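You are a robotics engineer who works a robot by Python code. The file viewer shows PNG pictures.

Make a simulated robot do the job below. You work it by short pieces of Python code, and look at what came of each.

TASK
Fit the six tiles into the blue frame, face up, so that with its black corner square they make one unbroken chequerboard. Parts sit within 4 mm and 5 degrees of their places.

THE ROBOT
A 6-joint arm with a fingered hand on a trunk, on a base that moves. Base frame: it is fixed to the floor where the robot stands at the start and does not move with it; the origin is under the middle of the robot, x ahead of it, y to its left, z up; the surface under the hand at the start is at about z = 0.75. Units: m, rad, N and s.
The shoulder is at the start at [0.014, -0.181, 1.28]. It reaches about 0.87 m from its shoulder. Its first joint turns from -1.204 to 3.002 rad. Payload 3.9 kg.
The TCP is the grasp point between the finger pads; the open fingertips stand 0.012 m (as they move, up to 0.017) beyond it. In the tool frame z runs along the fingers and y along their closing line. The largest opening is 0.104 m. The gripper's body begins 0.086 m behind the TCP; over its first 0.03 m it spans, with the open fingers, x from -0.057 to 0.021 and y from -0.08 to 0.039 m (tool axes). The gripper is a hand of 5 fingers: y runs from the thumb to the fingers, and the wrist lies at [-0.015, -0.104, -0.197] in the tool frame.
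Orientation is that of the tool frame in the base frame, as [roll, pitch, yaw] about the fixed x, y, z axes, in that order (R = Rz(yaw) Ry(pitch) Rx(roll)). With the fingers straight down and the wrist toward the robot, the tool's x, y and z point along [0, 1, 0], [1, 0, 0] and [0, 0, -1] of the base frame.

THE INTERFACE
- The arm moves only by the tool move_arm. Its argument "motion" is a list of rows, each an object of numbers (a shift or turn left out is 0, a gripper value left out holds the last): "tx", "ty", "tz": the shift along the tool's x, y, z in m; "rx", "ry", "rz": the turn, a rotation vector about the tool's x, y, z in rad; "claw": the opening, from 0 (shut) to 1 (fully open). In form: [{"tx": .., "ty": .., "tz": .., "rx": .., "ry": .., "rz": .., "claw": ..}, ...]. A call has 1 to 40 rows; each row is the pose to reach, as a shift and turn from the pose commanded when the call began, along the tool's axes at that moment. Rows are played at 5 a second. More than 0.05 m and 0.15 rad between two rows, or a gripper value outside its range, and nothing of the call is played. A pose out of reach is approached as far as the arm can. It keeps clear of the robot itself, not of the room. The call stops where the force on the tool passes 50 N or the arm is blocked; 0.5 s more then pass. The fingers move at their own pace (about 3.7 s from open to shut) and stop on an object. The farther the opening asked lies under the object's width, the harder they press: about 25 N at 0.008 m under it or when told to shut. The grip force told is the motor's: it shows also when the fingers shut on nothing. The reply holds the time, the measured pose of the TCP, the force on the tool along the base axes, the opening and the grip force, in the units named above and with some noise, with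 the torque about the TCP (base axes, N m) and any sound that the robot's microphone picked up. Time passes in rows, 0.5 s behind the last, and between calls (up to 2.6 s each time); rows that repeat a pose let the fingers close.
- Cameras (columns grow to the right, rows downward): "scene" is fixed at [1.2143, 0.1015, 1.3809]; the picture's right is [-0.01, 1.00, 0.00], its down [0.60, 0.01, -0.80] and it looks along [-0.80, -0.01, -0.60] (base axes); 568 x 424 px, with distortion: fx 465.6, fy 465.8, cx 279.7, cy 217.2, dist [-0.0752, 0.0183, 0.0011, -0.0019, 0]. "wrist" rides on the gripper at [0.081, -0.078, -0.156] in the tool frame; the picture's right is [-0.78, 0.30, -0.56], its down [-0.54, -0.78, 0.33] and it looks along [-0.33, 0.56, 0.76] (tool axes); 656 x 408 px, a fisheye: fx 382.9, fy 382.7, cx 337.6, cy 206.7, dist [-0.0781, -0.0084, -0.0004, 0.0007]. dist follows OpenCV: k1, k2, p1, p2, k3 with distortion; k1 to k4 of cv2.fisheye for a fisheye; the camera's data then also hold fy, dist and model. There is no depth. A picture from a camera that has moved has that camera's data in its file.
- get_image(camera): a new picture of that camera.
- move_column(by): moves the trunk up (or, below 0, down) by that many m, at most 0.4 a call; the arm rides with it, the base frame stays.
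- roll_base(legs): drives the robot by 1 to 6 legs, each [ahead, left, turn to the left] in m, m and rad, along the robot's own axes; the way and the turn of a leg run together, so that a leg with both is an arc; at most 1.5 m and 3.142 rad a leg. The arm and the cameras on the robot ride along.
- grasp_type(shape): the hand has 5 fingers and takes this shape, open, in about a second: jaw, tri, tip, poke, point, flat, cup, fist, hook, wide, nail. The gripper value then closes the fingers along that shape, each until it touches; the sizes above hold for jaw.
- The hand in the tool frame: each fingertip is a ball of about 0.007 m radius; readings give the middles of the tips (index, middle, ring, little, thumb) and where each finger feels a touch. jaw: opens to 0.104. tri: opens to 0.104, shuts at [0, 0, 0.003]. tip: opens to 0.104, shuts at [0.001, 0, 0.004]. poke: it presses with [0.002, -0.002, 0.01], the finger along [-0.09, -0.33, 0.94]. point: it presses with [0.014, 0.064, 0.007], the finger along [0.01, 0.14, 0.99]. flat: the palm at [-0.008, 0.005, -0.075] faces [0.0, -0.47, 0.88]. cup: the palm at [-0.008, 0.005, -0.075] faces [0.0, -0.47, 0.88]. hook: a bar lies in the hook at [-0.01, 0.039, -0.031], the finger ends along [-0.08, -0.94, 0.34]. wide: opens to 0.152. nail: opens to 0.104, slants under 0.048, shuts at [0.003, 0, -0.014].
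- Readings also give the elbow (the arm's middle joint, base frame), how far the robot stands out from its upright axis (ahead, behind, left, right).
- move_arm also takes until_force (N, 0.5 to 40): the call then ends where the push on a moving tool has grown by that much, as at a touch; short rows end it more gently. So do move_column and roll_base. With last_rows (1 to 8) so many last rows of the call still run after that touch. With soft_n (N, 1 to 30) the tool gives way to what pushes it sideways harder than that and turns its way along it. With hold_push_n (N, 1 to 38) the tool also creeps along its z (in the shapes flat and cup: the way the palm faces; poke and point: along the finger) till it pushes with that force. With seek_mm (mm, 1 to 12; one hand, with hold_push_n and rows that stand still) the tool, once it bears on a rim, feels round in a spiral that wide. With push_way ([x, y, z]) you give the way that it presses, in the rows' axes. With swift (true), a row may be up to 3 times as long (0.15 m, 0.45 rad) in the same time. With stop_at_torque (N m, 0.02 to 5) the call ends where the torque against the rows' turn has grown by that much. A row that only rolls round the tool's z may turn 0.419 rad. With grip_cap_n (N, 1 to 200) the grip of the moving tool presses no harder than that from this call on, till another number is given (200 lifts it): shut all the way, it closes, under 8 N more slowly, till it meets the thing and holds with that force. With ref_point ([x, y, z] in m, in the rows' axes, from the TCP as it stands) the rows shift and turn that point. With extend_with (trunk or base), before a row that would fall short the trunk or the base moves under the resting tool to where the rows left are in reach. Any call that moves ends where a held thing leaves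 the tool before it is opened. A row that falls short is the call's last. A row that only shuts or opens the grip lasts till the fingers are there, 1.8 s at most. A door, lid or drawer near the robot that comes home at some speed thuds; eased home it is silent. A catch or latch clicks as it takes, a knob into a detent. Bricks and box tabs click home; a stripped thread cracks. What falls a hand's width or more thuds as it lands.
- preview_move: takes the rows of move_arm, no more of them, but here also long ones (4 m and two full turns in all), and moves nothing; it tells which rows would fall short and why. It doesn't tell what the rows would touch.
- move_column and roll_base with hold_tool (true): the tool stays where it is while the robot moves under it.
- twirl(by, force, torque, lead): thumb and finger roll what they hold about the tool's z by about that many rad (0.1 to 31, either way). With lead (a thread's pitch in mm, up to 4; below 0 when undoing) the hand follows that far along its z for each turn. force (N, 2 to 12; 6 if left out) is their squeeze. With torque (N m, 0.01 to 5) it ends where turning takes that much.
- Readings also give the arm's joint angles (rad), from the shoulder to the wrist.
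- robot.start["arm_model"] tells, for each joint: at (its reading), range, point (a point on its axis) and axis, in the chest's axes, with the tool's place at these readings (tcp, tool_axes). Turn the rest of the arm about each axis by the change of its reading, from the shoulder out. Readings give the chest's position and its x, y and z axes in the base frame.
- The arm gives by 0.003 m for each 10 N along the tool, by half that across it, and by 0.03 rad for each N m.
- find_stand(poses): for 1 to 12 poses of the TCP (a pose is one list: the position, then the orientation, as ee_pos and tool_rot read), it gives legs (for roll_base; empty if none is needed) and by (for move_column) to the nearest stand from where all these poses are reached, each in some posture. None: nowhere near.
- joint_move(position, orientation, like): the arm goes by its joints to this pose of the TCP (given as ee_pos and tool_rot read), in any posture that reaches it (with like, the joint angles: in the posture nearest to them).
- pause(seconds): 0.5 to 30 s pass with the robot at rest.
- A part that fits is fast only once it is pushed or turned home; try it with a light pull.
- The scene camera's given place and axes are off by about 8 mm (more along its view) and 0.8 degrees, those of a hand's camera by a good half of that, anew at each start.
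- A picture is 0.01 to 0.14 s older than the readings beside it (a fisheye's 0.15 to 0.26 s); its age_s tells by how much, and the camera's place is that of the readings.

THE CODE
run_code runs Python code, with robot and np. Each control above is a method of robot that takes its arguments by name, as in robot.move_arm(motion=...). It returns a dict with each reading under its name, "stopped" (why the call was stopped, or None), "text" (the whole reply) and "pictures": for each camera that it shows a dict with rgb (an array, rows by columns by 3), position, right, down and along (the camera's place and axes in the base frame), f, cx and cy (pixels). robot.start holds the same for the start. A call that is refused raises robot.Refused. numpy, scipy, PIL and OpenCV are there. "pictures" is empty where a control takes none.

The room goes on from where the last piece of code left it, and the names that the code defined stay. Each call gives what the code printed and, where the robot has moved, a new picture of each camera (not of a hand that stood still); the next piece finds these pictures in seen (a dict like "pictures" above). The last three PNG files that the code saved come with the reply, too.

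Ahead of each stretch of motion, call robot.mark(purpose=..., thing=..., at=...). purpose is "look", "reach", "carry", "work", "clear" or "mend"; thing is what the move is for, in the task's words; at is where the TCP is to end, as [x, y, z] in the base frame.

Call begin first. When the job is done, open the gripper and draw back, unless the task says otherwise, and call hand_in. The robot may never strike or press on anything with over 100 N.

Request:
begin()

```text
The code runs in /workdir/runs/start0.
time: 0.0
ee_pos: [0.4934, -0.2516, 1.0654]
tool_rot: [-3.14, 0.0, 1.571]
contact_force: [-0.7, 0.0, -0.3]
torque: [-0.01, -0.01, 0.01]
finger_gap: 0.1039
grasp_force: 0.2
shape: jaw
fingertips: [[0.0063, 0.0575, 0.0029], [-0.0111, 0.0592, 0.0041], [-0.0279, 0.0588, 0.0003], [-0.0426, 0.0575, -0.0186], [-0.0003, -0.0587, 0.0021]]
joint angles: [0.562, 0.101, 0.0, 2.084, 0.108, -1.981, 0.052]
elbow: [0.2091, -0.217, 1.015]
trunk travel left (down, up): [-0.383, 0.075]
robot x, y, heading: [0.0007, 0.0005, -0.005]
stands out: [0.57, 0.303, 0.284, 0.314]
chest position: [-0.0243, -0.0034, 1.2801]
chest axes: [[0.9999, 0.0, -0.0171], [0.0, 1.0, 0.0022], [0.0171, -0.0022, 0.9999]]
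at 0 s; pictures: scene, wrist
```

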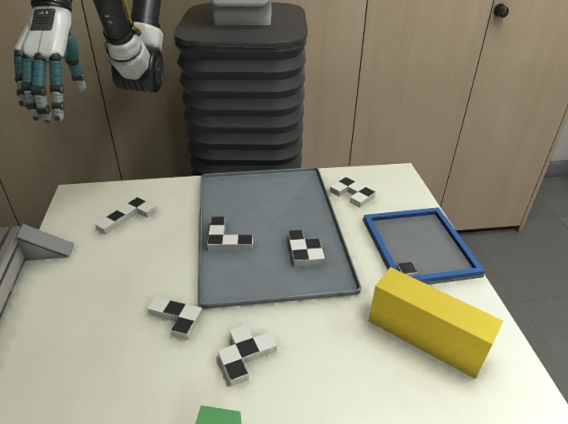

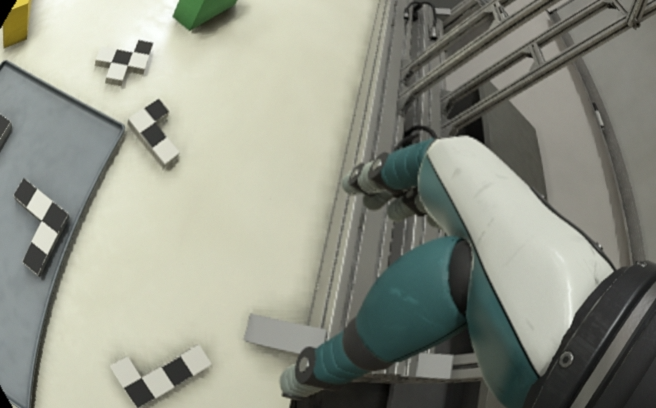

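```python
import cv2, os, json
from PIL import Image
S=robot.start
print(S.keys())
for k,v in S.items():
    if k not in('pictures','text'): print(k,v)
for c,p in S['pictures'].items():
    print(c,{k:v for k,v in p.items() if k!='rgb'})
sc=S['pictures']['scene']['rgb']
Image.fromarray(sc).resize((568*3,424*3),Image.LANCZOS).save('s3.png')
Image.fromarray(S['pictures']['wrist']['rgb']).resize((656*2,408*2),Image.LANCZOS).save('w2.png')
print(os.listdir('.'))
```

```text
dict_keys(['stopped', 'text', 'time', 'ee_pos', 'tool_rot', 'contact_force', 'torque', 'finger_gap', 'grasp_force', 'shape', 'fingertips', 'joint angles', 'elbow', 'trunk travel left (down, up)', 'robot x, y, heading', 'stands out', 'chest position', 'chest axes', 'pictures', 'arm_model'])
stopped None
time 0.0
ee_pos [0.4934, -0.2516, 1.0654]
tool_rot [-3.14, 0.0, 1.571]
contact_force [-0.7, 0.0, -0.3]
torque [-0.01, -0.01, 0.01]
finger_gap 0.1039
grasp_force 0.2
shape jaw
fingertips [[0.0063, 0.0575, 0.0029], [-0.0111, 0.0592, 0.0041], [-0.0279, 0.0588, 0.0003], [-0.0426, 0.0575, -0.0186], [-0.0003, -0.0587, 0.0021]]
joint angles [0.562, 0.101, 0.0, 2.084, 0.108, -1.981, 0.052]
elbow [0.2091, -0.217, 1.015]
trunk travel left (down, up) [-0.383, 0.075]
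robot x, y, heading [0.0007, 0.0005, -0.005]
stands out [0.57, 0.303, 0.284, 0.314]
chest position [-0.0243, -0.0034, 1.2801]
chest axes [[0.9999, 0.0, -0.0171], [0.0, 1.0, 0.0022], [0.0171, -0.0022, 0.9999]]
arm_model {'at': [0.56147, 0.10105, 0.0, 2.08357, 0.10891, -1.9806, 0.05288], 'range': [[-1.15192, 2.96706], [-0.40143, 2.56563], [0.0, 0.0], [0.03491, 2.51327], [-2.86234, 2.86234], [-2.00713, 2.00713], [-3.00197, 3.00197]], 'point': [[0.0386, -0.1088, 0.0013], [0.0386, -0.1785, 0.0015], [0.0913, -0.1887, -0.0821], [0.2395, -0.2124, -0.261], [0.3119, -0.2101, -0.19], [0.4127, -0.2611, -0.0069], [0.4466, -0.2613, -0.0503]], 'axis': [[0.0, -1.0, 0.0022], [-0.8459, -0.0012, -0.5334], [0.0, 0.0, 0.0], [-0.0539, -0.9947, 0.0876], [0.4767, 0.0514, 0.8776], [0.0418, -0.9985, 0.0358], [0.6155, -0.0025, -0.7881]], 'slides': [False, False, False, False, False, False, False], 'tcp': [0.5205, -0.2468, -0.2024], 'tool_axes': [[-0.0002, 1.0, -0.0034], [0.9999, 0.0002, 0.0172], [0.0172, -0.0034, -0.9998]]}
scene {'position': array([1.2143, 0.1015, 1.3809]), 'right': array([-0.0094,  1.    ,  0.    ]), 'down': array([ 0.6034,  0.0056, -0.7974]), 'along': array([-0.7974, -0.0075, -0.6034]), 'f': 465.6, 'cx': 279.7, 'cy': 217.2, 'fy': 465.8, 'dist': array([-0.0752,  0.0183,  0.0011, -0.0019,  0.    ]), 'model': 'radial', 'age_s': 0.061}
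wrist {'position': array([ 0.418 , -0.171 ,  1.2206]), 'right': array([ 0.295 , -0.7771,  0.556 ]), 'down': array([-0.7765, -0.5341, -0.3344]), 'along': array([ 0.5568, -0.3331, -0.7609]), 'f': 382.9, 'cx': 337.6, 'cy': 206.7, 'fy': 382.7, 'dist': array([-0.0781, -0.0084, -0.0004,  0.0007]), 'model': 'fisheye', 'age_s': 0.173}
['s3.png', 'now.json', '.link', 'w2.png', '.new', '.mark', '.shown', 'printed.txt', 'pics']
at 0 s; pictures: s3.png, w2.png
```

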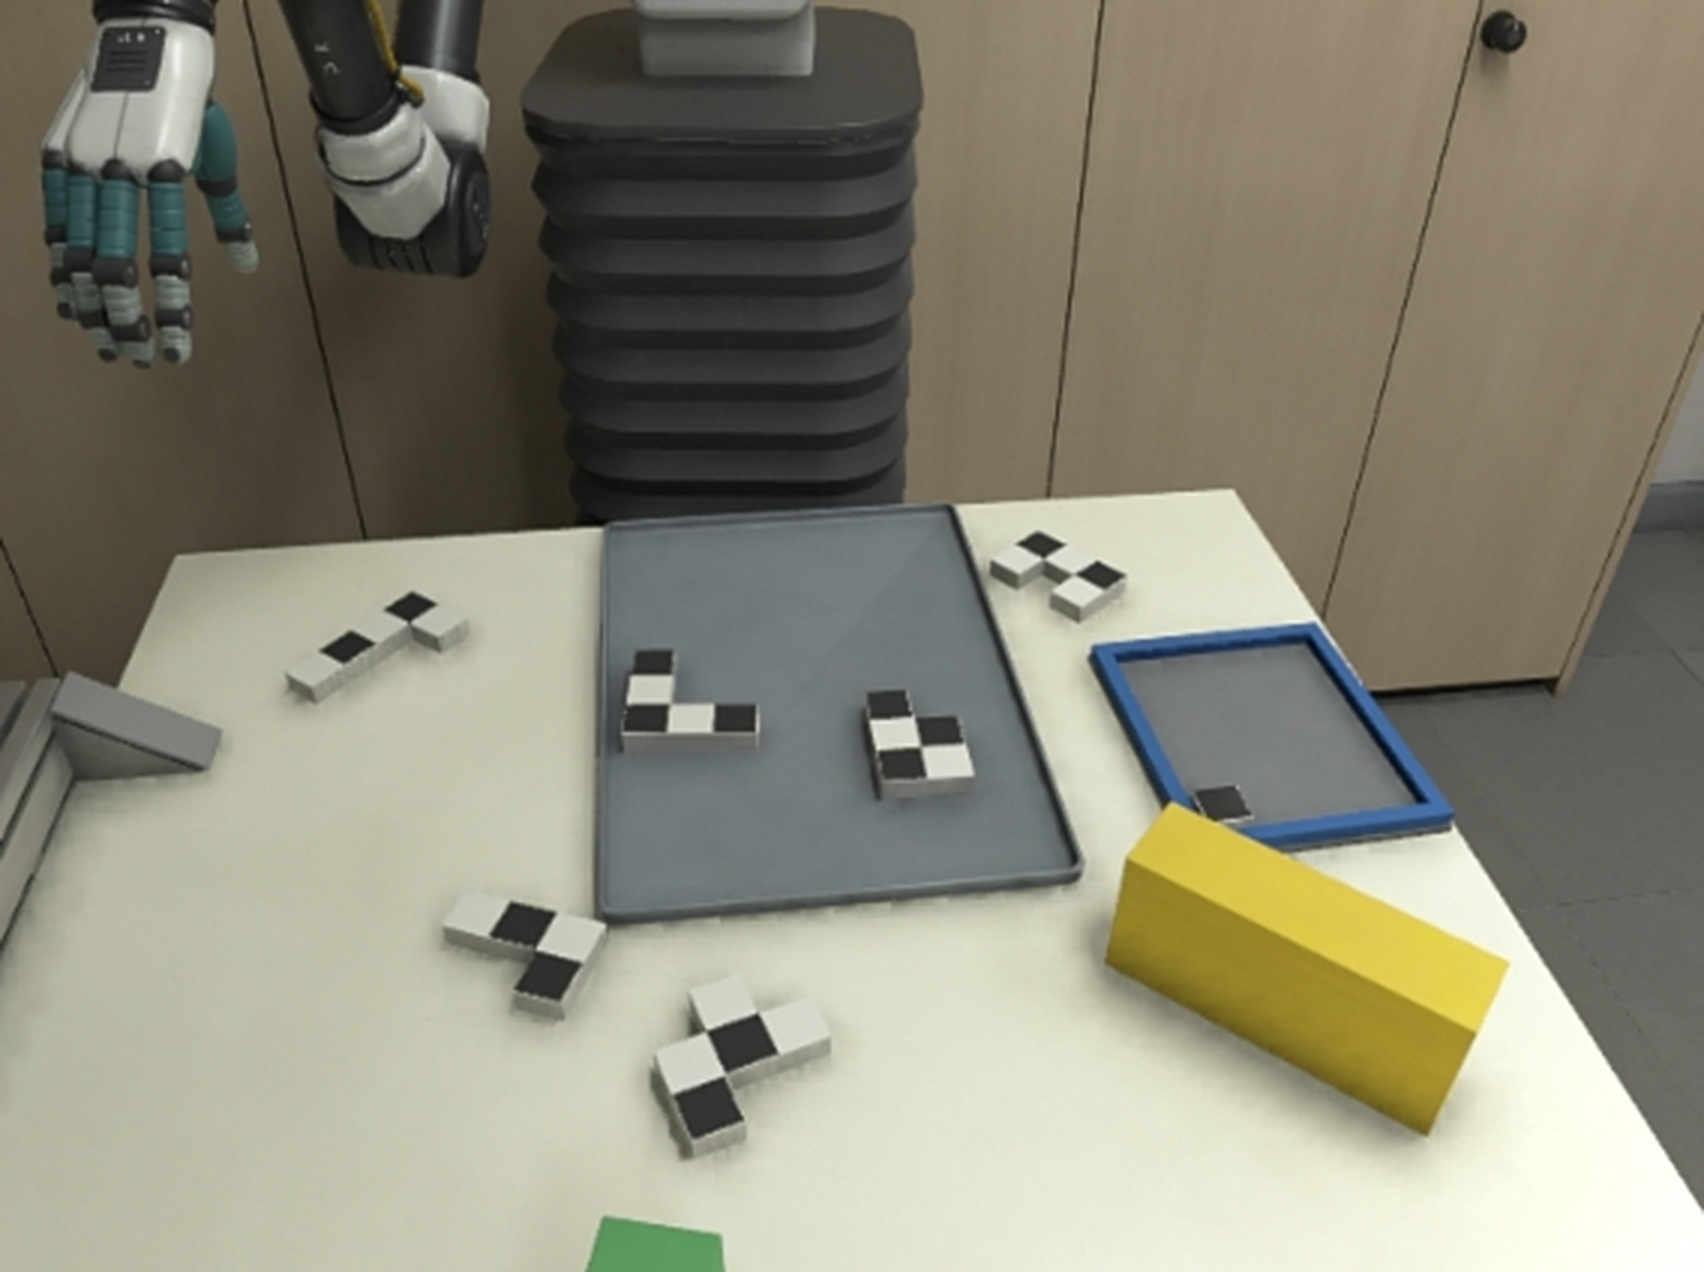

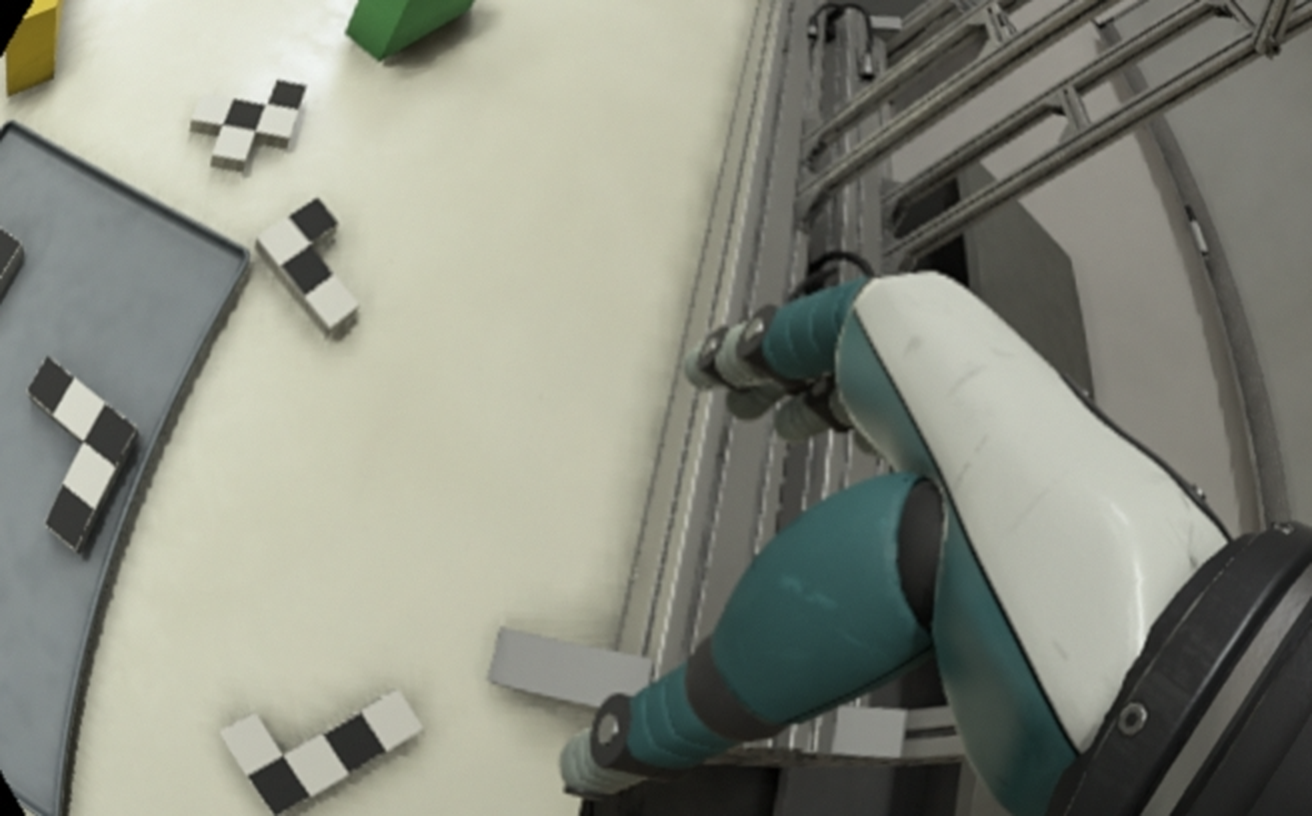

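```python
from scipy.spatial.transform import Rotation as Rot
def camR(p): 
    R=np.array([p['right'],p['down'],p['along']],float); u,s,vt=np.linalg.svd(R); return u@vt
def proj(p,X):
    X=np.asarray(X,float); sh=X.shape[:-1]
    Y=(X.reshape(-1,3)-p['position'])@camR(p).T
    d=p['dist']
    if p['model']=='fisheye':
        r=np.hypot(Y[:,0],Y[:,1]); th=np.arctan2(r,Y[:,2])
        td=th*(1+d[0]*th**2+d[1]*th**4+d[2]*th**6+d[3]*th**8)
        x=Y[:,0]/np.maximum(r,1e-9)*td; y=Y[:,1]/np.maximum(r,1e-9)*td
    else:
        a=Y[:,0]/Y[:,2]; b=Y[:,1]/Y[:,2]; r2=a*a+b*b
        k=1+d[0]*r2+d[1]*r2**2+d[4]*r2**3
        x=a*k+2*d[2]*a*b+d[3]*(r2+2*a*a); y=b*k+d[2]*(r2+2*b*b)+2*d[3]*a*b
    return np.stack([p['f']*x+p['cx'],p['fy']*y+p['cy']],-1).reshape(sh+(2,))
def ray(p,uv):
    uv=np.asarray(uv,float).reshape(-1,1,2)
    K=np.array([[p['f'],0,p['cx']],[0,p['fy'],p['cy']],[0,0,1]])
    if p['model']=='fisheye': n=cv2.fisheye.undistortPoints(uv,K,np.array(p['dist'],float))
    else: n=cv2.undistortPoints(uv,K,np.array(p['dist'],float))
    n=n.reshape(-1,2); v=np.c_[n,np.ones(len(n))]@camR(p)
    return v/np.linalg.norm(v,axis=1,keepdims=True)
def onz(p,uv,z):
    v=ray(p,uv); t=(z-p['position'][2])/v[:,2]
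    return p['position']+v*t[:,None]
def topview(p,x0,x1,y0,y1,z,res=0.0007,img=None):
    # picture up=+x, left=+y
    xs=np.arange(x1,x0,-res); ys=np.arange(y1,y0,-res)
    X,Y=np.meshgrid(xs,ys,indexing='ij')
    uv=proj(p,np.stack([X,Y,np.full_like(X,z)],-1)).astype(np.float32)
    im=p['rgb'] if img is None else img
    return np.clip(cv2.remap(im.astype(np.float32),uv[...,0],uv[...,1],cv2.INTER_CUBIC),0,255).astype(np.uint8)
def grab(cam,n=8):
    ps=[robot.get_image(camera=cam)['pictures'][cam] for i in range(n)]
    p=dict(ps[-1]); p['rgb']=np.mean([q['rgb'].astype(np.float32) for q in ps],0)
    for k in('position','right','down','along'): p[k]=np.mean([q[k] for q in ps],0)
    return p
r=robot.get_image(camera='scene'); print(r.keys(), r['text'])
sc0=grab('scene',10); wr0=grab('wrist',10)
def grid(im,x1,y1,res,step=0.05):
    im=im.copy()
    for x in np.arange(-1,2,step):
        r=int(round((x1-x)/res))
        if 0<=r<im.shape[0]: cv2.line(im,(0,r),(12,r),(255,0,0),1); cv2.putText(im,'%.2f'%x,(14,r+4),0,0.4,(255,0,0),1)
    for y in np.arange(-1,2,step):
        c=int(round((y1-y)/res))
        if 0<=c<im.shape[1]: cv2.line(im,(c,0),(c,12),(255,0,0),1); cv2.putText(im,'%.2f'%y,(c-14,24),0,0.4,(255,0,0),1)
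    return im
Image.fromarray(grid(topview(sc0,0.1,0.85,-0.45,0.55,0.762),0.85,0.55,0.0007)).save('t1.png')
Image.fromarray(grid(topview(wr0,0.1,0.85,-0.45,0.55,0.762),0.85,0.55,0.0007)).save('t2.png')
```

```text
dict_keys(['stopped', 'text', 'taken', 'pictures']) taken
at 0 s; pictures: t1.png, t2.png
```

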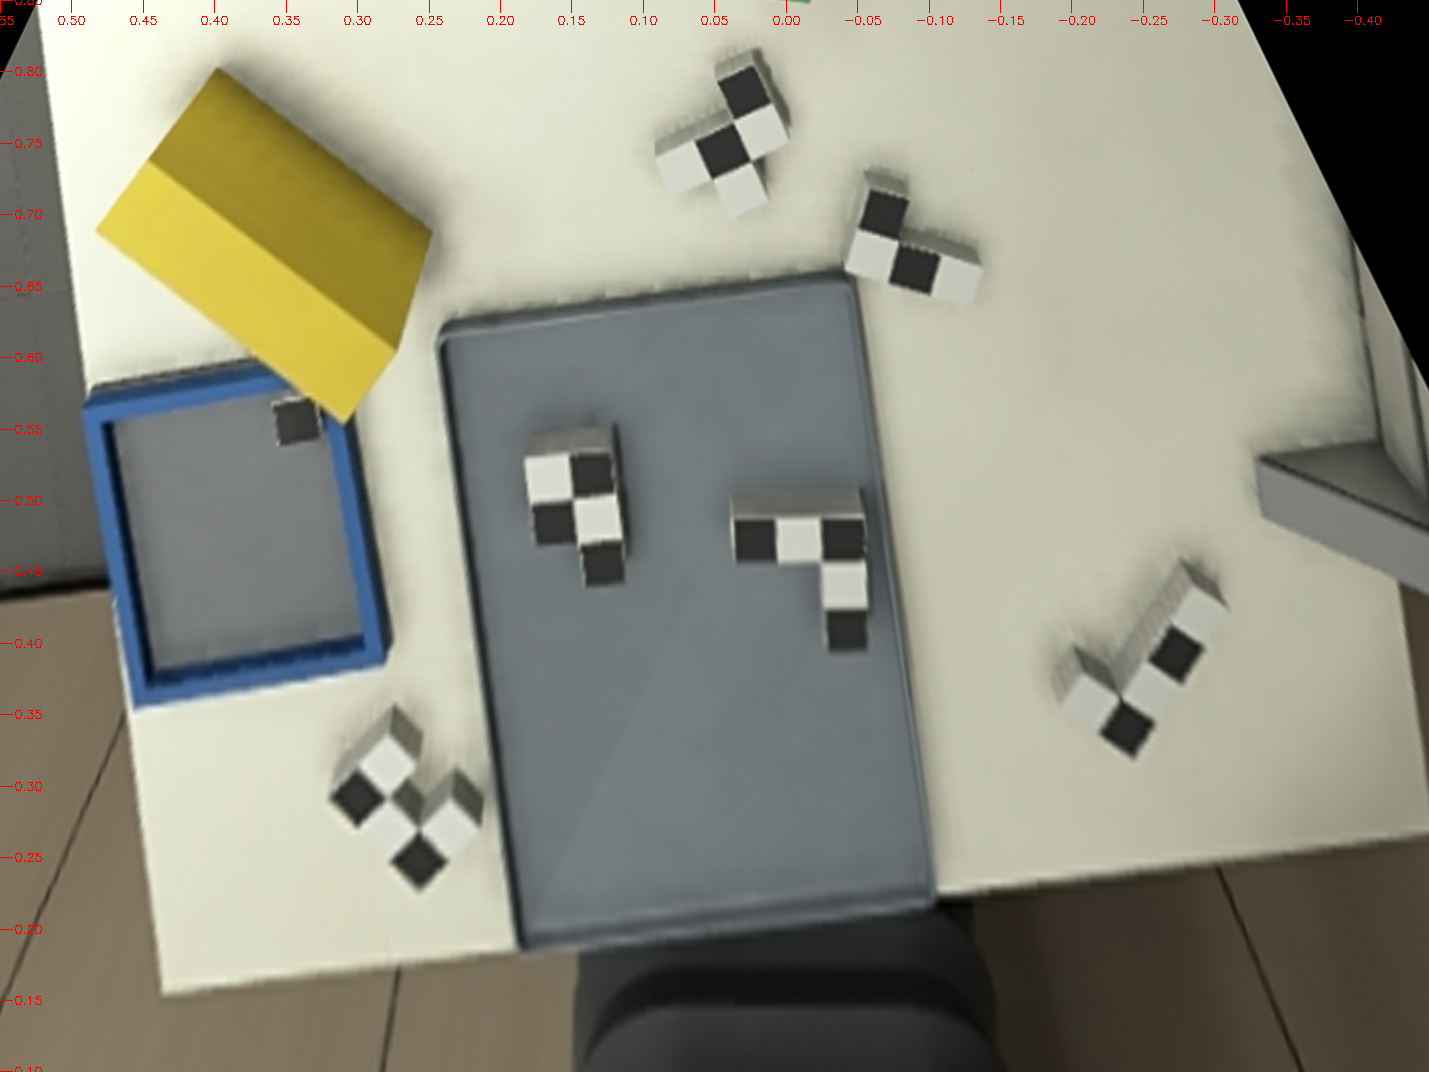

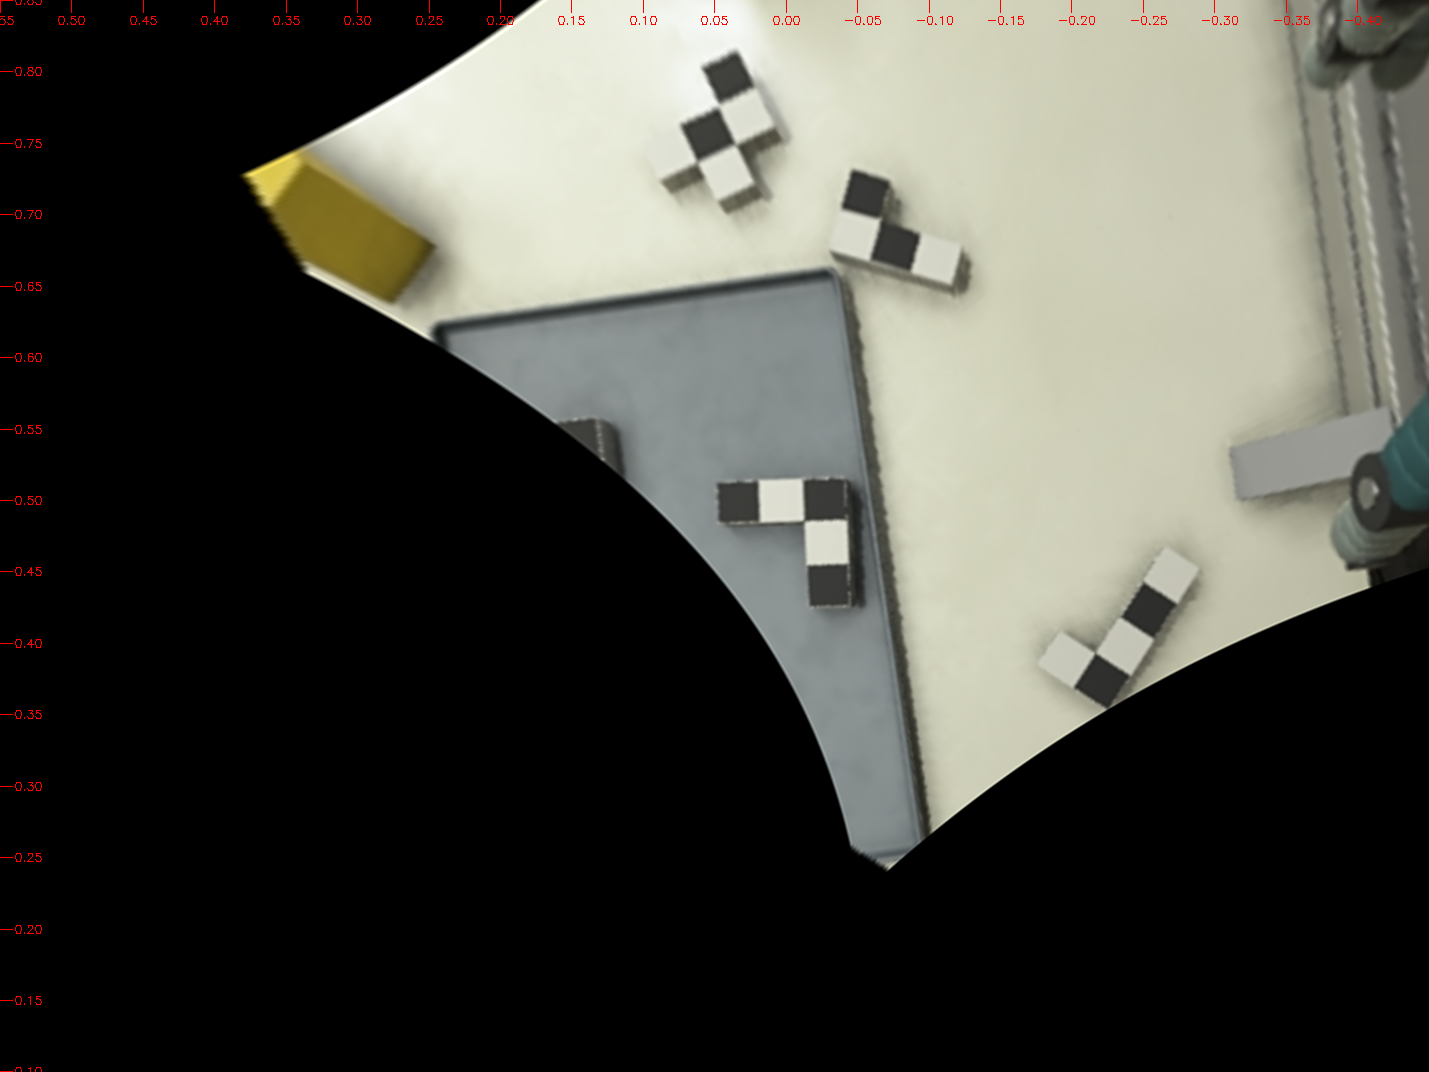

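```python
shapes={'F':["..B","WBW",".W."],'L4':["B..","WBW"],'P':["WB","BW",".B"],'V':["BWB","..W","..B"],'L5':[".W",".B",".W","WB"],'U':["W.W","BWB"]}
def cells(s): return [(r,c,ch) for r,row in enumerate(s) for c,ch in enumerate(row) if ch!='.']
def rot(cs,k):
    for _ in range(k): cs=[(-c,r,ch) for r,c,ch in cs]  # 90 deg CCW seen from above
    return cs
sols=[]
def solve(board,left,pl):
    if not left: sols.append((dict(board),dict(pl))); return
    r0,c0=next((r,c) for r in range(6) for c in range(5) if (r,c) not in board)
    for n in left:
        for k in range(4):
            cs=rot(cells(shapes[n]),k); a=min(cs)
            q=[(r-a[0]+r0,c-a[1]+c0,ch) for r,c,ch in cs]
            if all(0<=r<6 and 0<=c<5 and (r,c) not in board and (ch=='B')==((r+c)%2==0) for r,c,ch in q):
                b=dict(board); b.update({(r,c):n for r,c,_ in q})
                solve(b,[m for m in left if m!=n],{**pl,n:(k,r0-a[0],c0-a[1])})
solve({(0,4):'#'},list(shapes),{})
for b,pl in sols:
    print(pl)
    for r in range(6): print(' '.join('%2s'%b[r,c] for c in range(5)))
def crop(p,u0,u1,v0,v1,s=8):
    im=np.clip(p['rgb'][v0:v1,u0:u1],0,255).astype(np.float32)
    return np.clip(cv2.resize(im,None,fx=s,fy=s,interpolation=cv2.INTER_CUBIC),0,255).astype(np.uint8)
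Image.fromarray(crop(sc0,320,500,165,295)).save('c1.png')
Image.fromarray(crop(sc0,135,335,205,395,6)).save('c2.png')
```

```text
{'P': (1, 1, 0), 'F': (2, 2, 4), 'L5': (2, 5, 1), 'U': (1, 4, 3), 'V': (1, 5, 1), 'L4': (0, 4, 2)}
 P  P  P  F  #
 P  P  F  F  F
L5 L5  F  U  U
L5  V  V  V  U
L5  V L4  U  U
L5  V L4 L4 L4
at 0 s; pictures: c1.png, c2.png
```

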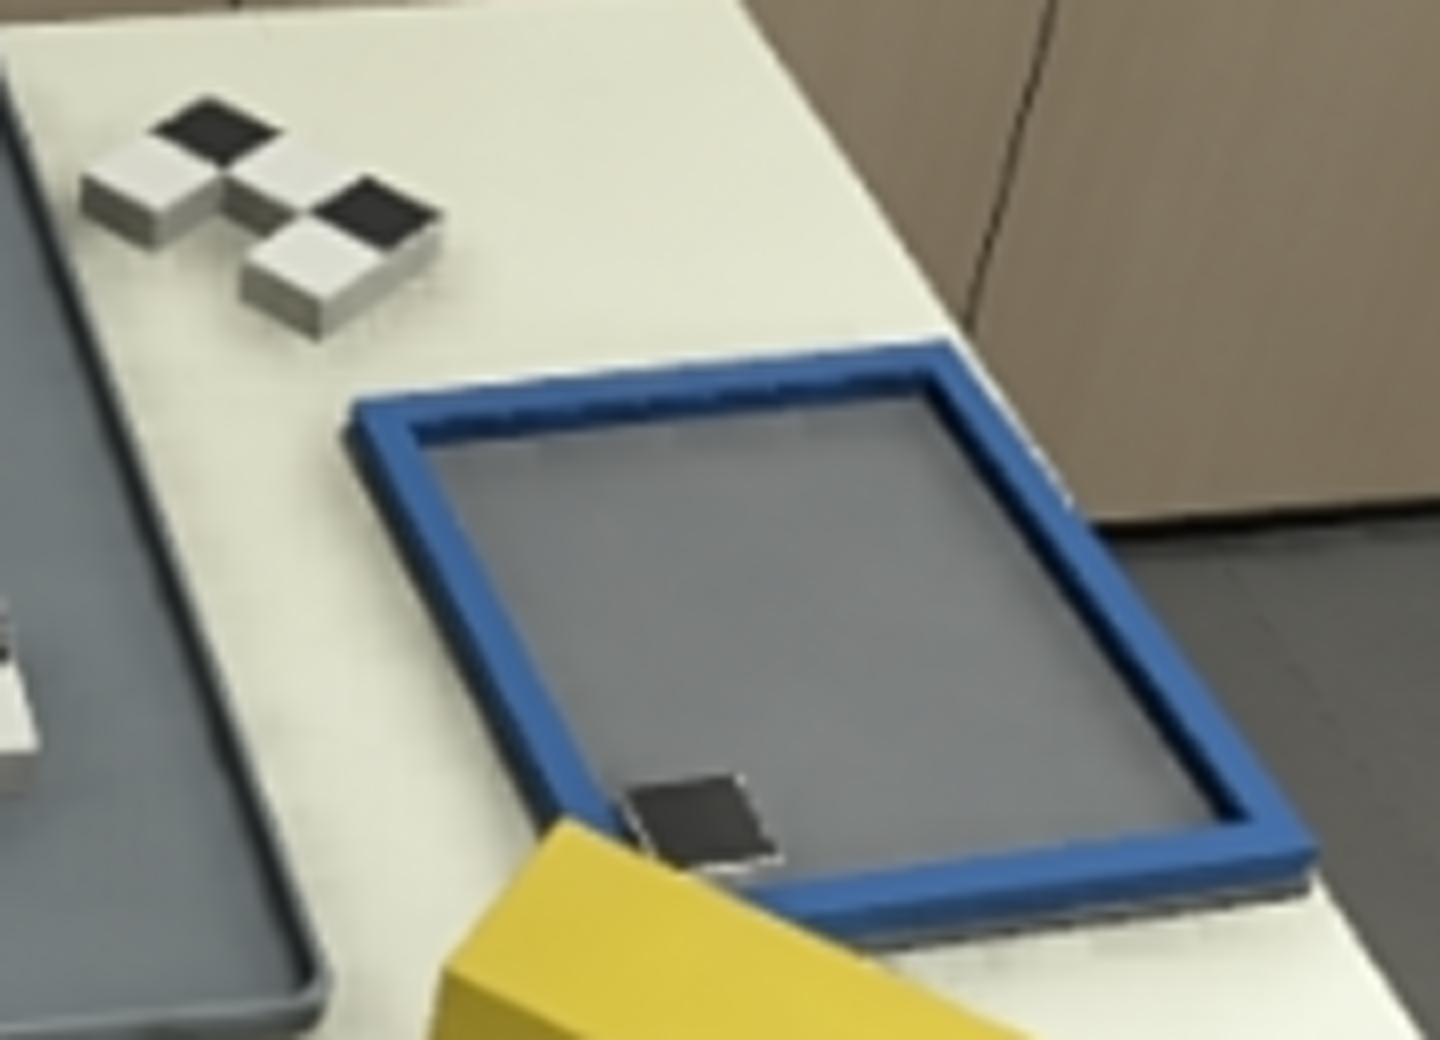

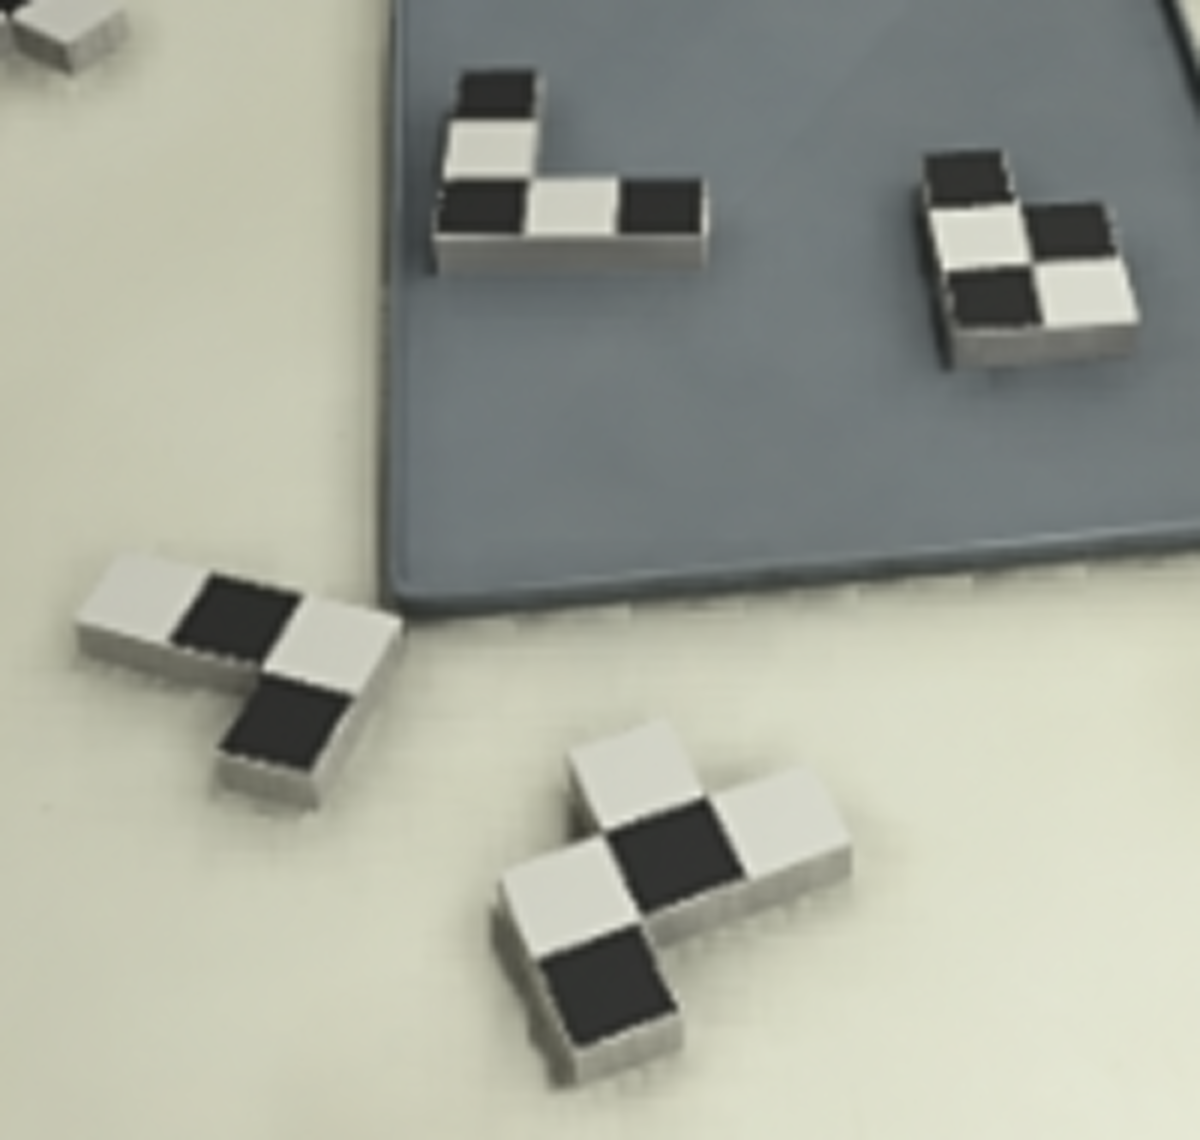

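```python
from scipy.optimize import least_squares
from scipy.ndimage import map_coordinates, gaussian_filter
def R2(a): return np.array([[np.cos(a),-np.sin(a)],[np.sin(a),np.cos(a)]])
def loc(r,c,s=0.03): return np.array([-r*s,-c*s])
def adj(p,d):
    # d: 3 shift (base), 3 rotvec (base)
    q=dict(p); R=camR(p)@Rot.from_rotvec(d[3:6]).as_matrix().T
    q['position']=p['position']+d[:3]; q['right'],q['down'],q['along']=R; return q
# black square centres
def blackcentre(p,xy,z,w=0.035,res=0.00035):
    im=topview(p,xy[0]-w,xy[0]+w,xy[1]-w,xy[1]+w,z,res).astype(float).mean(2)
    n=im.shape[0]//2; v=np.median(im[n-10:n+10,n-10:n+10])
    m=(im<v+35).astype(np.uint8); m=cv2.morphologyEx(m,cv2.MORPH_OPEN,cv2.getStructuringElement(cv2.MORPH_ELLIPSE,(31,31)))
    k,l=cv2.connectedComponents(m,connectivity=4); rr,cc=np.nonzero(l==l[n,n])
    X=np.array([xy[0]+w-rr.mean()*res,xy[1]+w-cc.mean()*res,z]); return proj(p,X), np.sqrt(len(rr))*res
def px(u,v): return np.array([0.85-v*0.0007,0.55-u*0.0007])
obsS={'F':{(0,2):(744,90),(1,1):(722,150)},'L4':{(0,0):(884,212),(1,1):(914,268)},'P':{(0,1):(592,474),(1,0):(553,522),(2,1):(603,563)},'V':{(0,0):(755,541),(0,2):(843,539),(2,2):(846,631)},'L5':{(1,1):(1176,654),(3,1):(1126,728)},'U':{(1,0):(357,797),(1,2):(418,860)}}
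obsW={'F':{(0,2):(728,76),(1,1):(708,134)},'L4':{(0,0):(866,194),(1,1):(896,245)},'V':{(0,0):(738,502),(0,2):(825,499),(2,2):(829,585)},'L5':{(1,1):(1149,609),(3,1):(1102,680)}}
O=[]
for cam,p,ob in(('s',sc0,obsS),('w',wr0,obsW)):
    for n,d in ob.items():
        for rc,uv in d.items():
            c,sz=blackcentre(p,px(*uv),0.762); O.append((cam,n,rc,c)); print(cam,n,rc,c.round(2),round(sz,4),onz(p,c,0.762)[0].round(4))
names=list(shapes)
th0={'F':25,'L4':-17,'P':5,'V':1,'L5':-34,'U':-45}
x0=[]
for n in names:
    rc,uv=list(obsS[n].items())[0]; a=np.radians(th0[n]); x0+=list(px(*uv)-R2(a)@loc(*rc))+[a]
x0=np.array(x0+[0]*12+[0.03,0.766,0.003])
def res(x):
    cs={'s':adj(sc0,x[18:24]),'w':adj(wr0,x[24:30])}; s,zt,tr=x[30:33]; out=[]
    for cam,n,rc,c in O:
        i=names.index(n); t=x[3*i:3*i+3]
        X=np.r_[t[:2]+R2(t[2])@loc(*rc,s),zt+(tr if n in'PV' else 0)]
        out+=list((proj(cs[cam],X)-c)/0.25)
    out+=list(x[18:21]/0.006)+list(x[21:24]/0.009)+list(x[24:27]/0.003)+list(x[27:30]/0.005)+[(tr-0.003)/0.002,(zt-0.766)/0.01]
    return np.array(out)
f=least_squares(res,x0,x_scale=0.01); x=f.x
sd=np.sqrt(np.diag(np.linalg.inv(f.jac.T@f.jac)))
for i,n in enumerate(names): print(n,x[3*i:3*i+2].round(4),np.degrees(x[3*i+2]).round(1),sd[3*i:3*i+3].round(4))
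print(x[18:24].round(4),x[24:30].round(4),x[30:].round(4),sd[30:].round(4),f.cost)
```

```text
s F (0, 2) [235.56 368.74] 0.0273 [0.7857 0.0293 0.762 ]
s F (1, 1) [246.89 347.02] 0.0281 [0.7444 0.0442 0.762 ]
s L4 (0, 0) [181.79 324.51] 0.0282 [ 0.6994 -0.0693  0.762 ]
s L4 (1, 1) [173.86 307.69] 0.0274 [ 0.6619 -0.0899  0.762 ]
s P (0, 1) [300.04 254.23] 0.0278 [0.5184 0.1355 0.762 ]
s P (1, 0) [312.61 242.89] 0.0273 [0.4832 0.1623 0.762 ]
s P (2, 1) [295.41 234.15] 0.028 [0.4552 0.1274 0.762 ]
s V (0, 0) [244.53 238.89] 0.0278 [0.4717 0.0215 0.762 ]
s V (0, 2) [211.18 237.55] 0.0348 [ 0.468  -0.0483  0.762 ]
s V (2, 2) [217.1  220.21] 0.0276 [ 0.4086 -0.0429  0.762 ]
s L5 (1, 1) [115.33 215.21] 0.0268 [ 0.3923 -0.2731  0.762 ]
s L5 (3, 1) [136.35 201.81] 0.0266 [ 0.3403 -0.2389  0.762 ]
s U (1, 0) [366.42 191.29] 0.0258 [0.292  0.2999 0.762 ]
s U (1, 2) [346.48 180.98] 0.0255 [0.2471 0.2569 0.762 ]
w F (0, 2) [143.25  46.91] 0.025 [0.7961 0.0403 0.762 ]
w F (1, 1) [121.67  56.87] 0.0261 [0.7559 0.0547 0.762 ]
w L4 (0, 0) [156.61 109.83] 0.0268 [ 0.7138 -0.0564  0.762 ]
w L4 (1, 1) [153.46 133.98] 0.0273 [ 0.6785 -0.0766  0.762 ]
w V (0, 0) [ 24.34 191.83] 0.0267 [0.4986 0.0336 0.762 ]
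w V (0, 2) [ 58.01 224.71] 0.037 [ 0.4956 -0.0372  0.762 ]
w V (2, 2) [ 40.23 259.18] 0.0362 [ 0.4448 -0.0386  0.762 ]
w L5 (1, 1) [177.   371.39] 0.0269 [ 0.4227 -0.254   0.762 ]
w L5 (3, 1) [139.09 392.91] 0.027 [ 0.373  -0.2212  0.762 ]
F [0.7734 0.0849] 25.7 [0.0035 0.0036 0.0113]
L4 [ 0.7184 -0.0663] -15.5 [0.0032 0.0032 0.0101]
P [0.5386 0.1598] 8.0 [0.0036 0.0039 0.0115]
V [0.4985 0.0166] 1.0 [0.0032 0.0034 0.006 ]
L5 [ 0.4633 -0.2593] -33.5 [0.0033 0.0035 0.0077]
U [0.3368 0.2654] -45.9 [0.0061 0.0047 0.0196]
[ 0.0016  0.0013 -0.0243  0.0031  0.0024  0.0115] [-0.0004 -0.0003  0.0068 -0.0235  0.0029 -0.004 ] [0.0305 0.7574 0.0041] [0.0003 0.0046 0.0008] 499.53021042594463
at 0 s; pictures: none, as the robot has not moved
```

```python
def gray(p):
    if 'g' not in p: p['g']=np.asarray(p['rgb'],float).mean(2)
    return p['g']
def meas_edge(p,A,B,inside,pol,rng=2.5,img=None,ming=6):
    # A,B 3D ends; inside: 3D point on the inner side; pol=+1 brighter outside
    a,b,c=proj(p,np.array([A,B,inside])); L=np.linalg.norm(b-a)
    H,W=p['rgb'].shape[:2]
    if L<1 or min(a[0],b[0])<5 or max(a[0],b[0])>W-6 or min(a[1],b[1])<5 or max(a[1],b[1])>H-6: return None
    t=(b-a)/L; n=np.array([-t[1],t[0]])
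    if n@(c-a)>0: n=-n
    pts=proj(p,np.linspace(A,B,max(3,int(L*1.5)))); o=np.arange(-rng-1,rng+1.01,0.1)
    P=pts[:,None,:]+o[None,:,None]*n
    g=gray(p) if img is None else img
    u0,v0=np.maximum(np.floor(P.reshape(-1,2).min(0)).astype(int)-5,0); u1,v1=np.ceil(P.reshape(-1,2).max(0)).astype(int)+6
    pr=map_coordinates(g[v0:v1,u0:u1],[P[...,1]-v0,P[...,0]-u0],order=3,mode='nearest').mean(0)
    d=np.gradient(gaussian_filter(pr,4),0.1); d=np.abs(d) if pol==0 else d*pol
    d2=d[10:-10]; i=int(np.argmax(d2))
    if i==0 or i==len(d2)-1 or d2[i]<ming: return None
    off=o[10+i]+0.1*0.5*(d2[i-1]-d2[i+1])/(d2[i-1]-2*d2[i]+d2[i+1])
    return proj(p,(np.array(A)+np.array(B))/2)+off*n,n,d2[i]
def black_edges(n,nseg=2):
    cs=cells(shapes[n]) if n!='#' else [(0,0,'B')]; occ={(r,c) for r,c,_ in cs}; E=[]
    for r,c,ch in cs:
        if ch!='B': continue
        for dr,dc in((1,0),(-1,0),(0,1),(0,-1)):
            outer=(r+dr,c+dc) not in occ
            ts=np.linspace(-0.36,0.36,nseg+1)
            for t0,t1 in zip(ts[:-1],ts[1:]): E.append((r,c,dr,dc,outer,t0,t1))
    return E
def epts(e,pose,z,s,g):
    r,c,dr,dc,outer,t0,t1=e; k=0.5-(g/s if outer else 0)
    L=np.array([loc(r+dr*k+dc*t0,c+dc*k+dr*t0,s),loc(r+dr*k+dc*t1,c+dc*k+dr*t1,s),loc(r,c,s)])
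    return np.c_[L@R2(pose[2]).T+pose[:2],[z]*3]
O=[o for o in O if not(o[1]=='V' and (o[2]==(0,2) or (o[0]=='w' and o[2]==(2,2))))]
f=least_squares(res,x0,x_scale=0.01); x=np.r_[f.x,0.001,0,0]; print(f.cost)
for it in range(3):
    cs={'s':adj(sc0,x[18:24]),'w':adj(wr0,x[24:30])}; s,zt,tr,g=x[30:34]; M=[]
    for cam,ob in(('s',obsS),('w',obsW)):
        for n in ob:
            i=names.index(n)
            for e in black_edges(n):
                A,B,C=epts(e,x[3*i:3*i+3],zt+(tr if n in'PV' else 0),s,g)
                m=meas_edge(cs[cam],A,B,C,1,ming=15)
                if m: M.append((cam,n,e,m))
    def res2(x):
        cs={'s':adj(sc0,x[18:24]),'w':adj(wr0,x[24:30])}; s,zt,tr,g=x[30:34]; out=[]
        for cam,n,e,m in M:
            i=names.index(n); A,B,C=epts(e,x[3*i:3*i+3],zt+(tr if n in'PV' else 0),s,g)
            out.append(((proj(cs[cam],(A+B)/2)-m[0])@m[1]+x[34+(cam=='w')])/0.2)
        return np.r_[out,x[18:21]/0.006,x[21:24]/0.009,x[24:27]/0.003,x[27:30]/0.005,(tr-0.003)/0.002,(zt-0.766)/0.01]
    f=least_squares(res2,x,x_scale=0.01,loss='soft_l1'); x=f.x
sd=np.sqrt(np.diag(np.linalg.inv(f.jac.T@f.jac)))
for i,n in enumerate(names): print(n,x[3*i:3*i+2].round(4),np.degrees(x[3*i+2]).round(1),sd[3*i:3*i+3].round(4))
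print(x[18:24].round(4),x[24:30].round(4),x[30:].round(4),sd[30:].round(4),f.cost,len(M),np.std(f.fun[:len(M)])*0.2)
```

```text
9.850038882095149
F [0.7736 0.0933] 25.1 [0.0036 0.004  0.0068]
L4 [ 0.717  -0.0581] -15.7 [0.0032 0.0034 0.0066]
P [0.5389 0.172 ] 7.4 [0.0034 0.0042 0.0081]
V [0.4991 0.0312] 1.8 [0.0031 0.0036 0.0054]
L5 [ 0.4644 -0.2476] -33.0 [0.0032 0.0034 0.006 ]
U [0.3402 0.2817] -44.5 [0.0049 0.005  0.0101]
[-0.0019  0.0039 -0.0028  0.0083 -0.0162  0.0028] [ 0.0005 -0.0009  0.0012 -0.0026  0.0019 -0.0038] [ 0.0304  0.7593  0.004   0.0013 -0.126  -0.2163] [0.0003 0.0049 0.0005 0.0001 0.0274 0.0372] 27.84727797860217 180 0.11872947563348142
at 0 s; pictures: none, as the robot has not moved
```

```python
def res3(x): return np.r_[res2(x),(x[30]-0.03)/0.00003]
f=least_squares(res3,x,x_scale=0.01); x=f.x
pose={n:x[3*i:3*i+3].copy() for i,n in enumerate(names)}
for n in names: print(n,pose[n][:2].round(4),np.degrees(pose[n][2]).round(1))
print(x[18:24].round(4),x[24:30].round(4),x[30:].round(4),f.cost)
dS=x[18:24].copy(); dW0=x[24:30].copy(); ZT=x[31]; TR=x[32]
cS=adj(sc0,dS); cW=adj(wr0,dW0)
# tile thickness and white-edge inset from the scene camera
for n in names:
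    cs_=cells(shapes[n]); occ={(r,c) for r,c,_ in cs_}; z=ZT+(TR if n in 'PV' else 0)
    for r,c,ch in cs_:
        for dr,dc in((1,0),(-1,0),(0,1),(0,-1)):
            if (r+dr,c+dc) in occ: continue
            e=(r,c,dr,dc,True,-.3,.3); A,B,C=epts(e,pose[n],z,0.03,0.0007); nn=(A+B)/2-C; nn/=np.linalg.norm(nn)
            if nn[0]>0.6:
                dz=np.array([0,0,-0.016]); m=meas_edge(cS,A+dz,B+dz,C,0,rng=2,ming=2)
                if m:
                    M0=(A+B)/2+dz; k=(proj(cS,M0+[0,0,-.001])-proj(cS,M0))@m[1]
                    print(n,r,c,dr,dc,'thick',round(16+(m[0]-proj(cS,M0))@m[1]/k,1),round(m[2]))
def c1(u,v): return [320+(u+.5)/8-.5,165+(v+.5)/8-.5]
for nm,uv in dict(o1=(354,402),o2=(945,338),o3=(1320,845),i1=(412,428),i2=(925,372),i3=(1252,820),b=(700,822)).items(): print(nm,onz(cS,c1(*uv),ZT-0.004)[0].round(4),onz(cS,c1(*uv),ZT+0.004)[0].round(4))
def s3(u,v): return [(u+.5)/3-.5,(v+.5)/3-.5]
for uv in((1105,963),(1428,1135)): print('box foot',onz(cS,s3(*uv),0.75)[0].round(4))
for z in(0.83,0.84,0.85): print([onz(cS,s3(*uv),z)[0].round(3) for uv in((1127,857),(1476,1033),(1508,963),(1172,802))])
```

```text
F [0.7715 0.091 ] 25.1
L4 [ 0.7155 -0.0588] -15.7
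P [0.5392 0.1689] 7.5
V [0.5    0.0294] 1.9
L5 [ 0.4657 -0.2461] -33.0
U [0.3426 0.2772] -44.5
[-0.009   0.0015 -0.0043  0.0086 -0.0162  0.0031] [ 0.0022 -0.0004  0.0012 -0.0025  0.0016 -0.0035] [ 0.03    0.7646  0.0039  0.0013 -0.1263 -0.2066] 35.95757802331395
F 0 2 -1 0 thick 16.8 21
F 1 0 -1 0 thick 16.7 15
F 1 1 -1 0 thick 16.8 17
L4 0 0 -1 0 thick 17.1 16
L4 1 1 -1 0 thick 16.7 17
L4 1 2 -1 0 thick 16.4 19
P 0 0 -1 0 thick 14.8 8
P 0 1 -1 0 thick 16.0 10
V 0 0 -1 0 thick 15.8 3
V 0 2 -1 0 thick 21.2 3
L5 0 1 -1 0 thick 16.9 24
L5 3 0 -1 0 thick 17.0 31
U 0 0 -1 0 thick 15.9 49
U 0 0 0 -1 thick 16.5 25
U 0 2 -1 0 thick 16.2 60
U 0 2 0 -1 thick 16.1 25
U 1 0 0 -1 thick 16.3 19
U 1 1 -1 0 thick 16.2 38
o1 [0.4056 0.2809 0.7606] [0.416  0.2786 0.7686]
o2 [0.372  0.4524 0.7606] [0.3829 0.4478 0.7686]
o3 [0.5732 0.4924 0.7606] [0.5814 0.4873 0.7686]
i1 [0.4167 0.2952 0.7606] [0.4269 0.2927 0.7686]
i2 [0.388  0.4426 0.7606] [0.3986 0.4382 0.7686]
i3 [0.5648 0.4783 0.7606] [0.5731 0.4735 0.7686]
b [0.5674 0.343  0.7606] [0.5757 0.3399 0.7686]
box foot [0.6885 0.2531 0.75  ]
box foot [0.8004 0.4065 0.75  ]
[array([0.682, 0.256, 0.83 ]), array([0.796, 0.409, 0.83 ]), array([0.753, 0.44 , 0.83 ]), array([0.639, 0.287, 0.83 ])]
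[array([0.691, 0.253, 0.84 ]), array([0.804, 0.403, 0.84 ]), array([0.762, 0.434, 0.84 ]), array([0.649, 0.284, 0.84 ])]
[array([0.701, 0.25 , 0.85 ]), array([0.811, 0.398, 0.85 ]), array([0.77 , 0.428, 0.85 ]), array([0.66 , 0.281, 0.85 ])]
at 0 s; pictures: none, as the robot has not moved
```

```python
AM=S['arm_model']; at=np.array(AM['at']); PT=np.array(AM['point']); AX=np.array(AM['axis']); RG=np.array(AM['range'])
def fk_chest(q,full=False):
    R=np.eye(3); t=np.zeros(3); pts=[]; axs=[]
    for i in range(7):
        pts.append(R@PT[i]+t); axs.append(R@AX[i])
        if i==2: continue
        Ri=cv2.Rodrigues(AX[i]/np.linalg.norm(AX[i])*(q[i]-at[i]))[0]
        t=t+R@(PT[i]-Ri@PT[i]); R=R@Ri
    p=R@np.array(AM['tcp'])+t; Rt=R@np.array(AM['tool_axes']).T
    return (p,Rt,np.array(pts),np.array(axs)) if full else (p,Rt)
def Rtool(psi):
    c,s=np.cos(psi),np.sin(psi); return np.array([[-s,c,0],[c,s,0],[0,0,-1]]).T
def rpy(R): return list(map(float,Rot.from_matrix(R).as_euler('xyz')))
def P6(p,deg): return [float(v) for v in p]+rpy(Rtool(np.radians(deg)))
for nm,p in dict(frame=(0.49,0.385,0.77),F=(0.76,0.05,0.765),L5=(0.41,-0.245,0.765),U=(0.3,0.27,0.765)).items():
    for d in range(-135,181,45):
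        r=robot.find_stand(poses=[P6(p,d)]); print(nm,d,r['text'].replace('\n',' | '))
```

```text
frame -135 legs: [[0.0, 0.15, 0.0], [0.0, 0.0, 1.047]] | by: -0.3
frame -90 legs: [[0.075, 0.675, 0.0]] | by: 0.0
frame -45 legs: [[-0.075, 0.6, 0.0]] | by: -0.1
frame 0 legs: [[0.0, 0.0, 1.047]] | by: -0.2
frame 45 legs: [[0.0, 0.0, 1.047]] | by: -0.2
frame 90 legs: [[0.0, 0.0, 0.524]] | by: -0.3
frame 135 legs: [[0.0, 0.0, 1.047]] | by: -0.3
frame 180 legs: [[0.0, 0.075, 0.0], [0.0, 0.0, 1.047]] | by: -0.3
F -135 legs: [[0.375, 0.675, 0.0]] | by: -0.3
F -90 legs: [[0.075, 0.3, 0.0], [0.0, 0.0, 0.524]] | by: -0.3
F -45 legs: [[0.075, 0.15, 0.0]] | by: -0.3
F 0 legs: [[0.075, 0.15, 0.0]] | by: -0.3
F 45 legs: [[0.075, 0.075, 0.0]] | by: -0.3
F 90 legs: [[0.075, 0.0, 0.0], [0.0, 0.0, 0.524]] | by: -0.3
F 135 legs: [[0.075, -0.075, 0.0], [0.0, 0.0, 1.047]] | by: -0.3
F 180 legs: [[0.525, 0.675, 0.0], [0.0, 0.0, -0.262]] | by: -0.3
L5 -135 legs: [[0.0, 0.0, 0.262]] | by: -0.2
L5 -90 legs: [] | by: 0.0
L5 -45 legs: [] | by: 0.0
L5 0 legs: [] | by: 0.0
L5 45 legs: [] | by: 0.0
L5 90 legs: [] | by: -0.1
L5 135 legs: [] | by: -0.2
L5 180 legs: [[0.0, 0.0, 0.262]] | by: -0.1
U -135 legs: [[0.0, 0.0, 1.571]] | by: 0.0
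U -90 legs: [[-0.075, 0.6, 0.0]] | by: 0.0
U -45 legs: [[-0.075, 0.6, 0.0]] | by: 0.0
U 0 legs: [[-0.075, 0.6, 0.0]] | by: 0.0
U 45 legs: [[0.0, 0.45, 0.0]] | by: -0.2
U 90 legs: [[0.0, 0.15, 0.0], [0.0, 0.0, 0.524]] | by: -0.2
U 135 legs: [[0.0, 0.0, 1.047]] | by: -0.2
U 180 legs: [[0.0, 0.075, 0.0], [0.0, 0.0, 1.047]] | by: -0.2
at 0 s; pictures: scene, wrist
```

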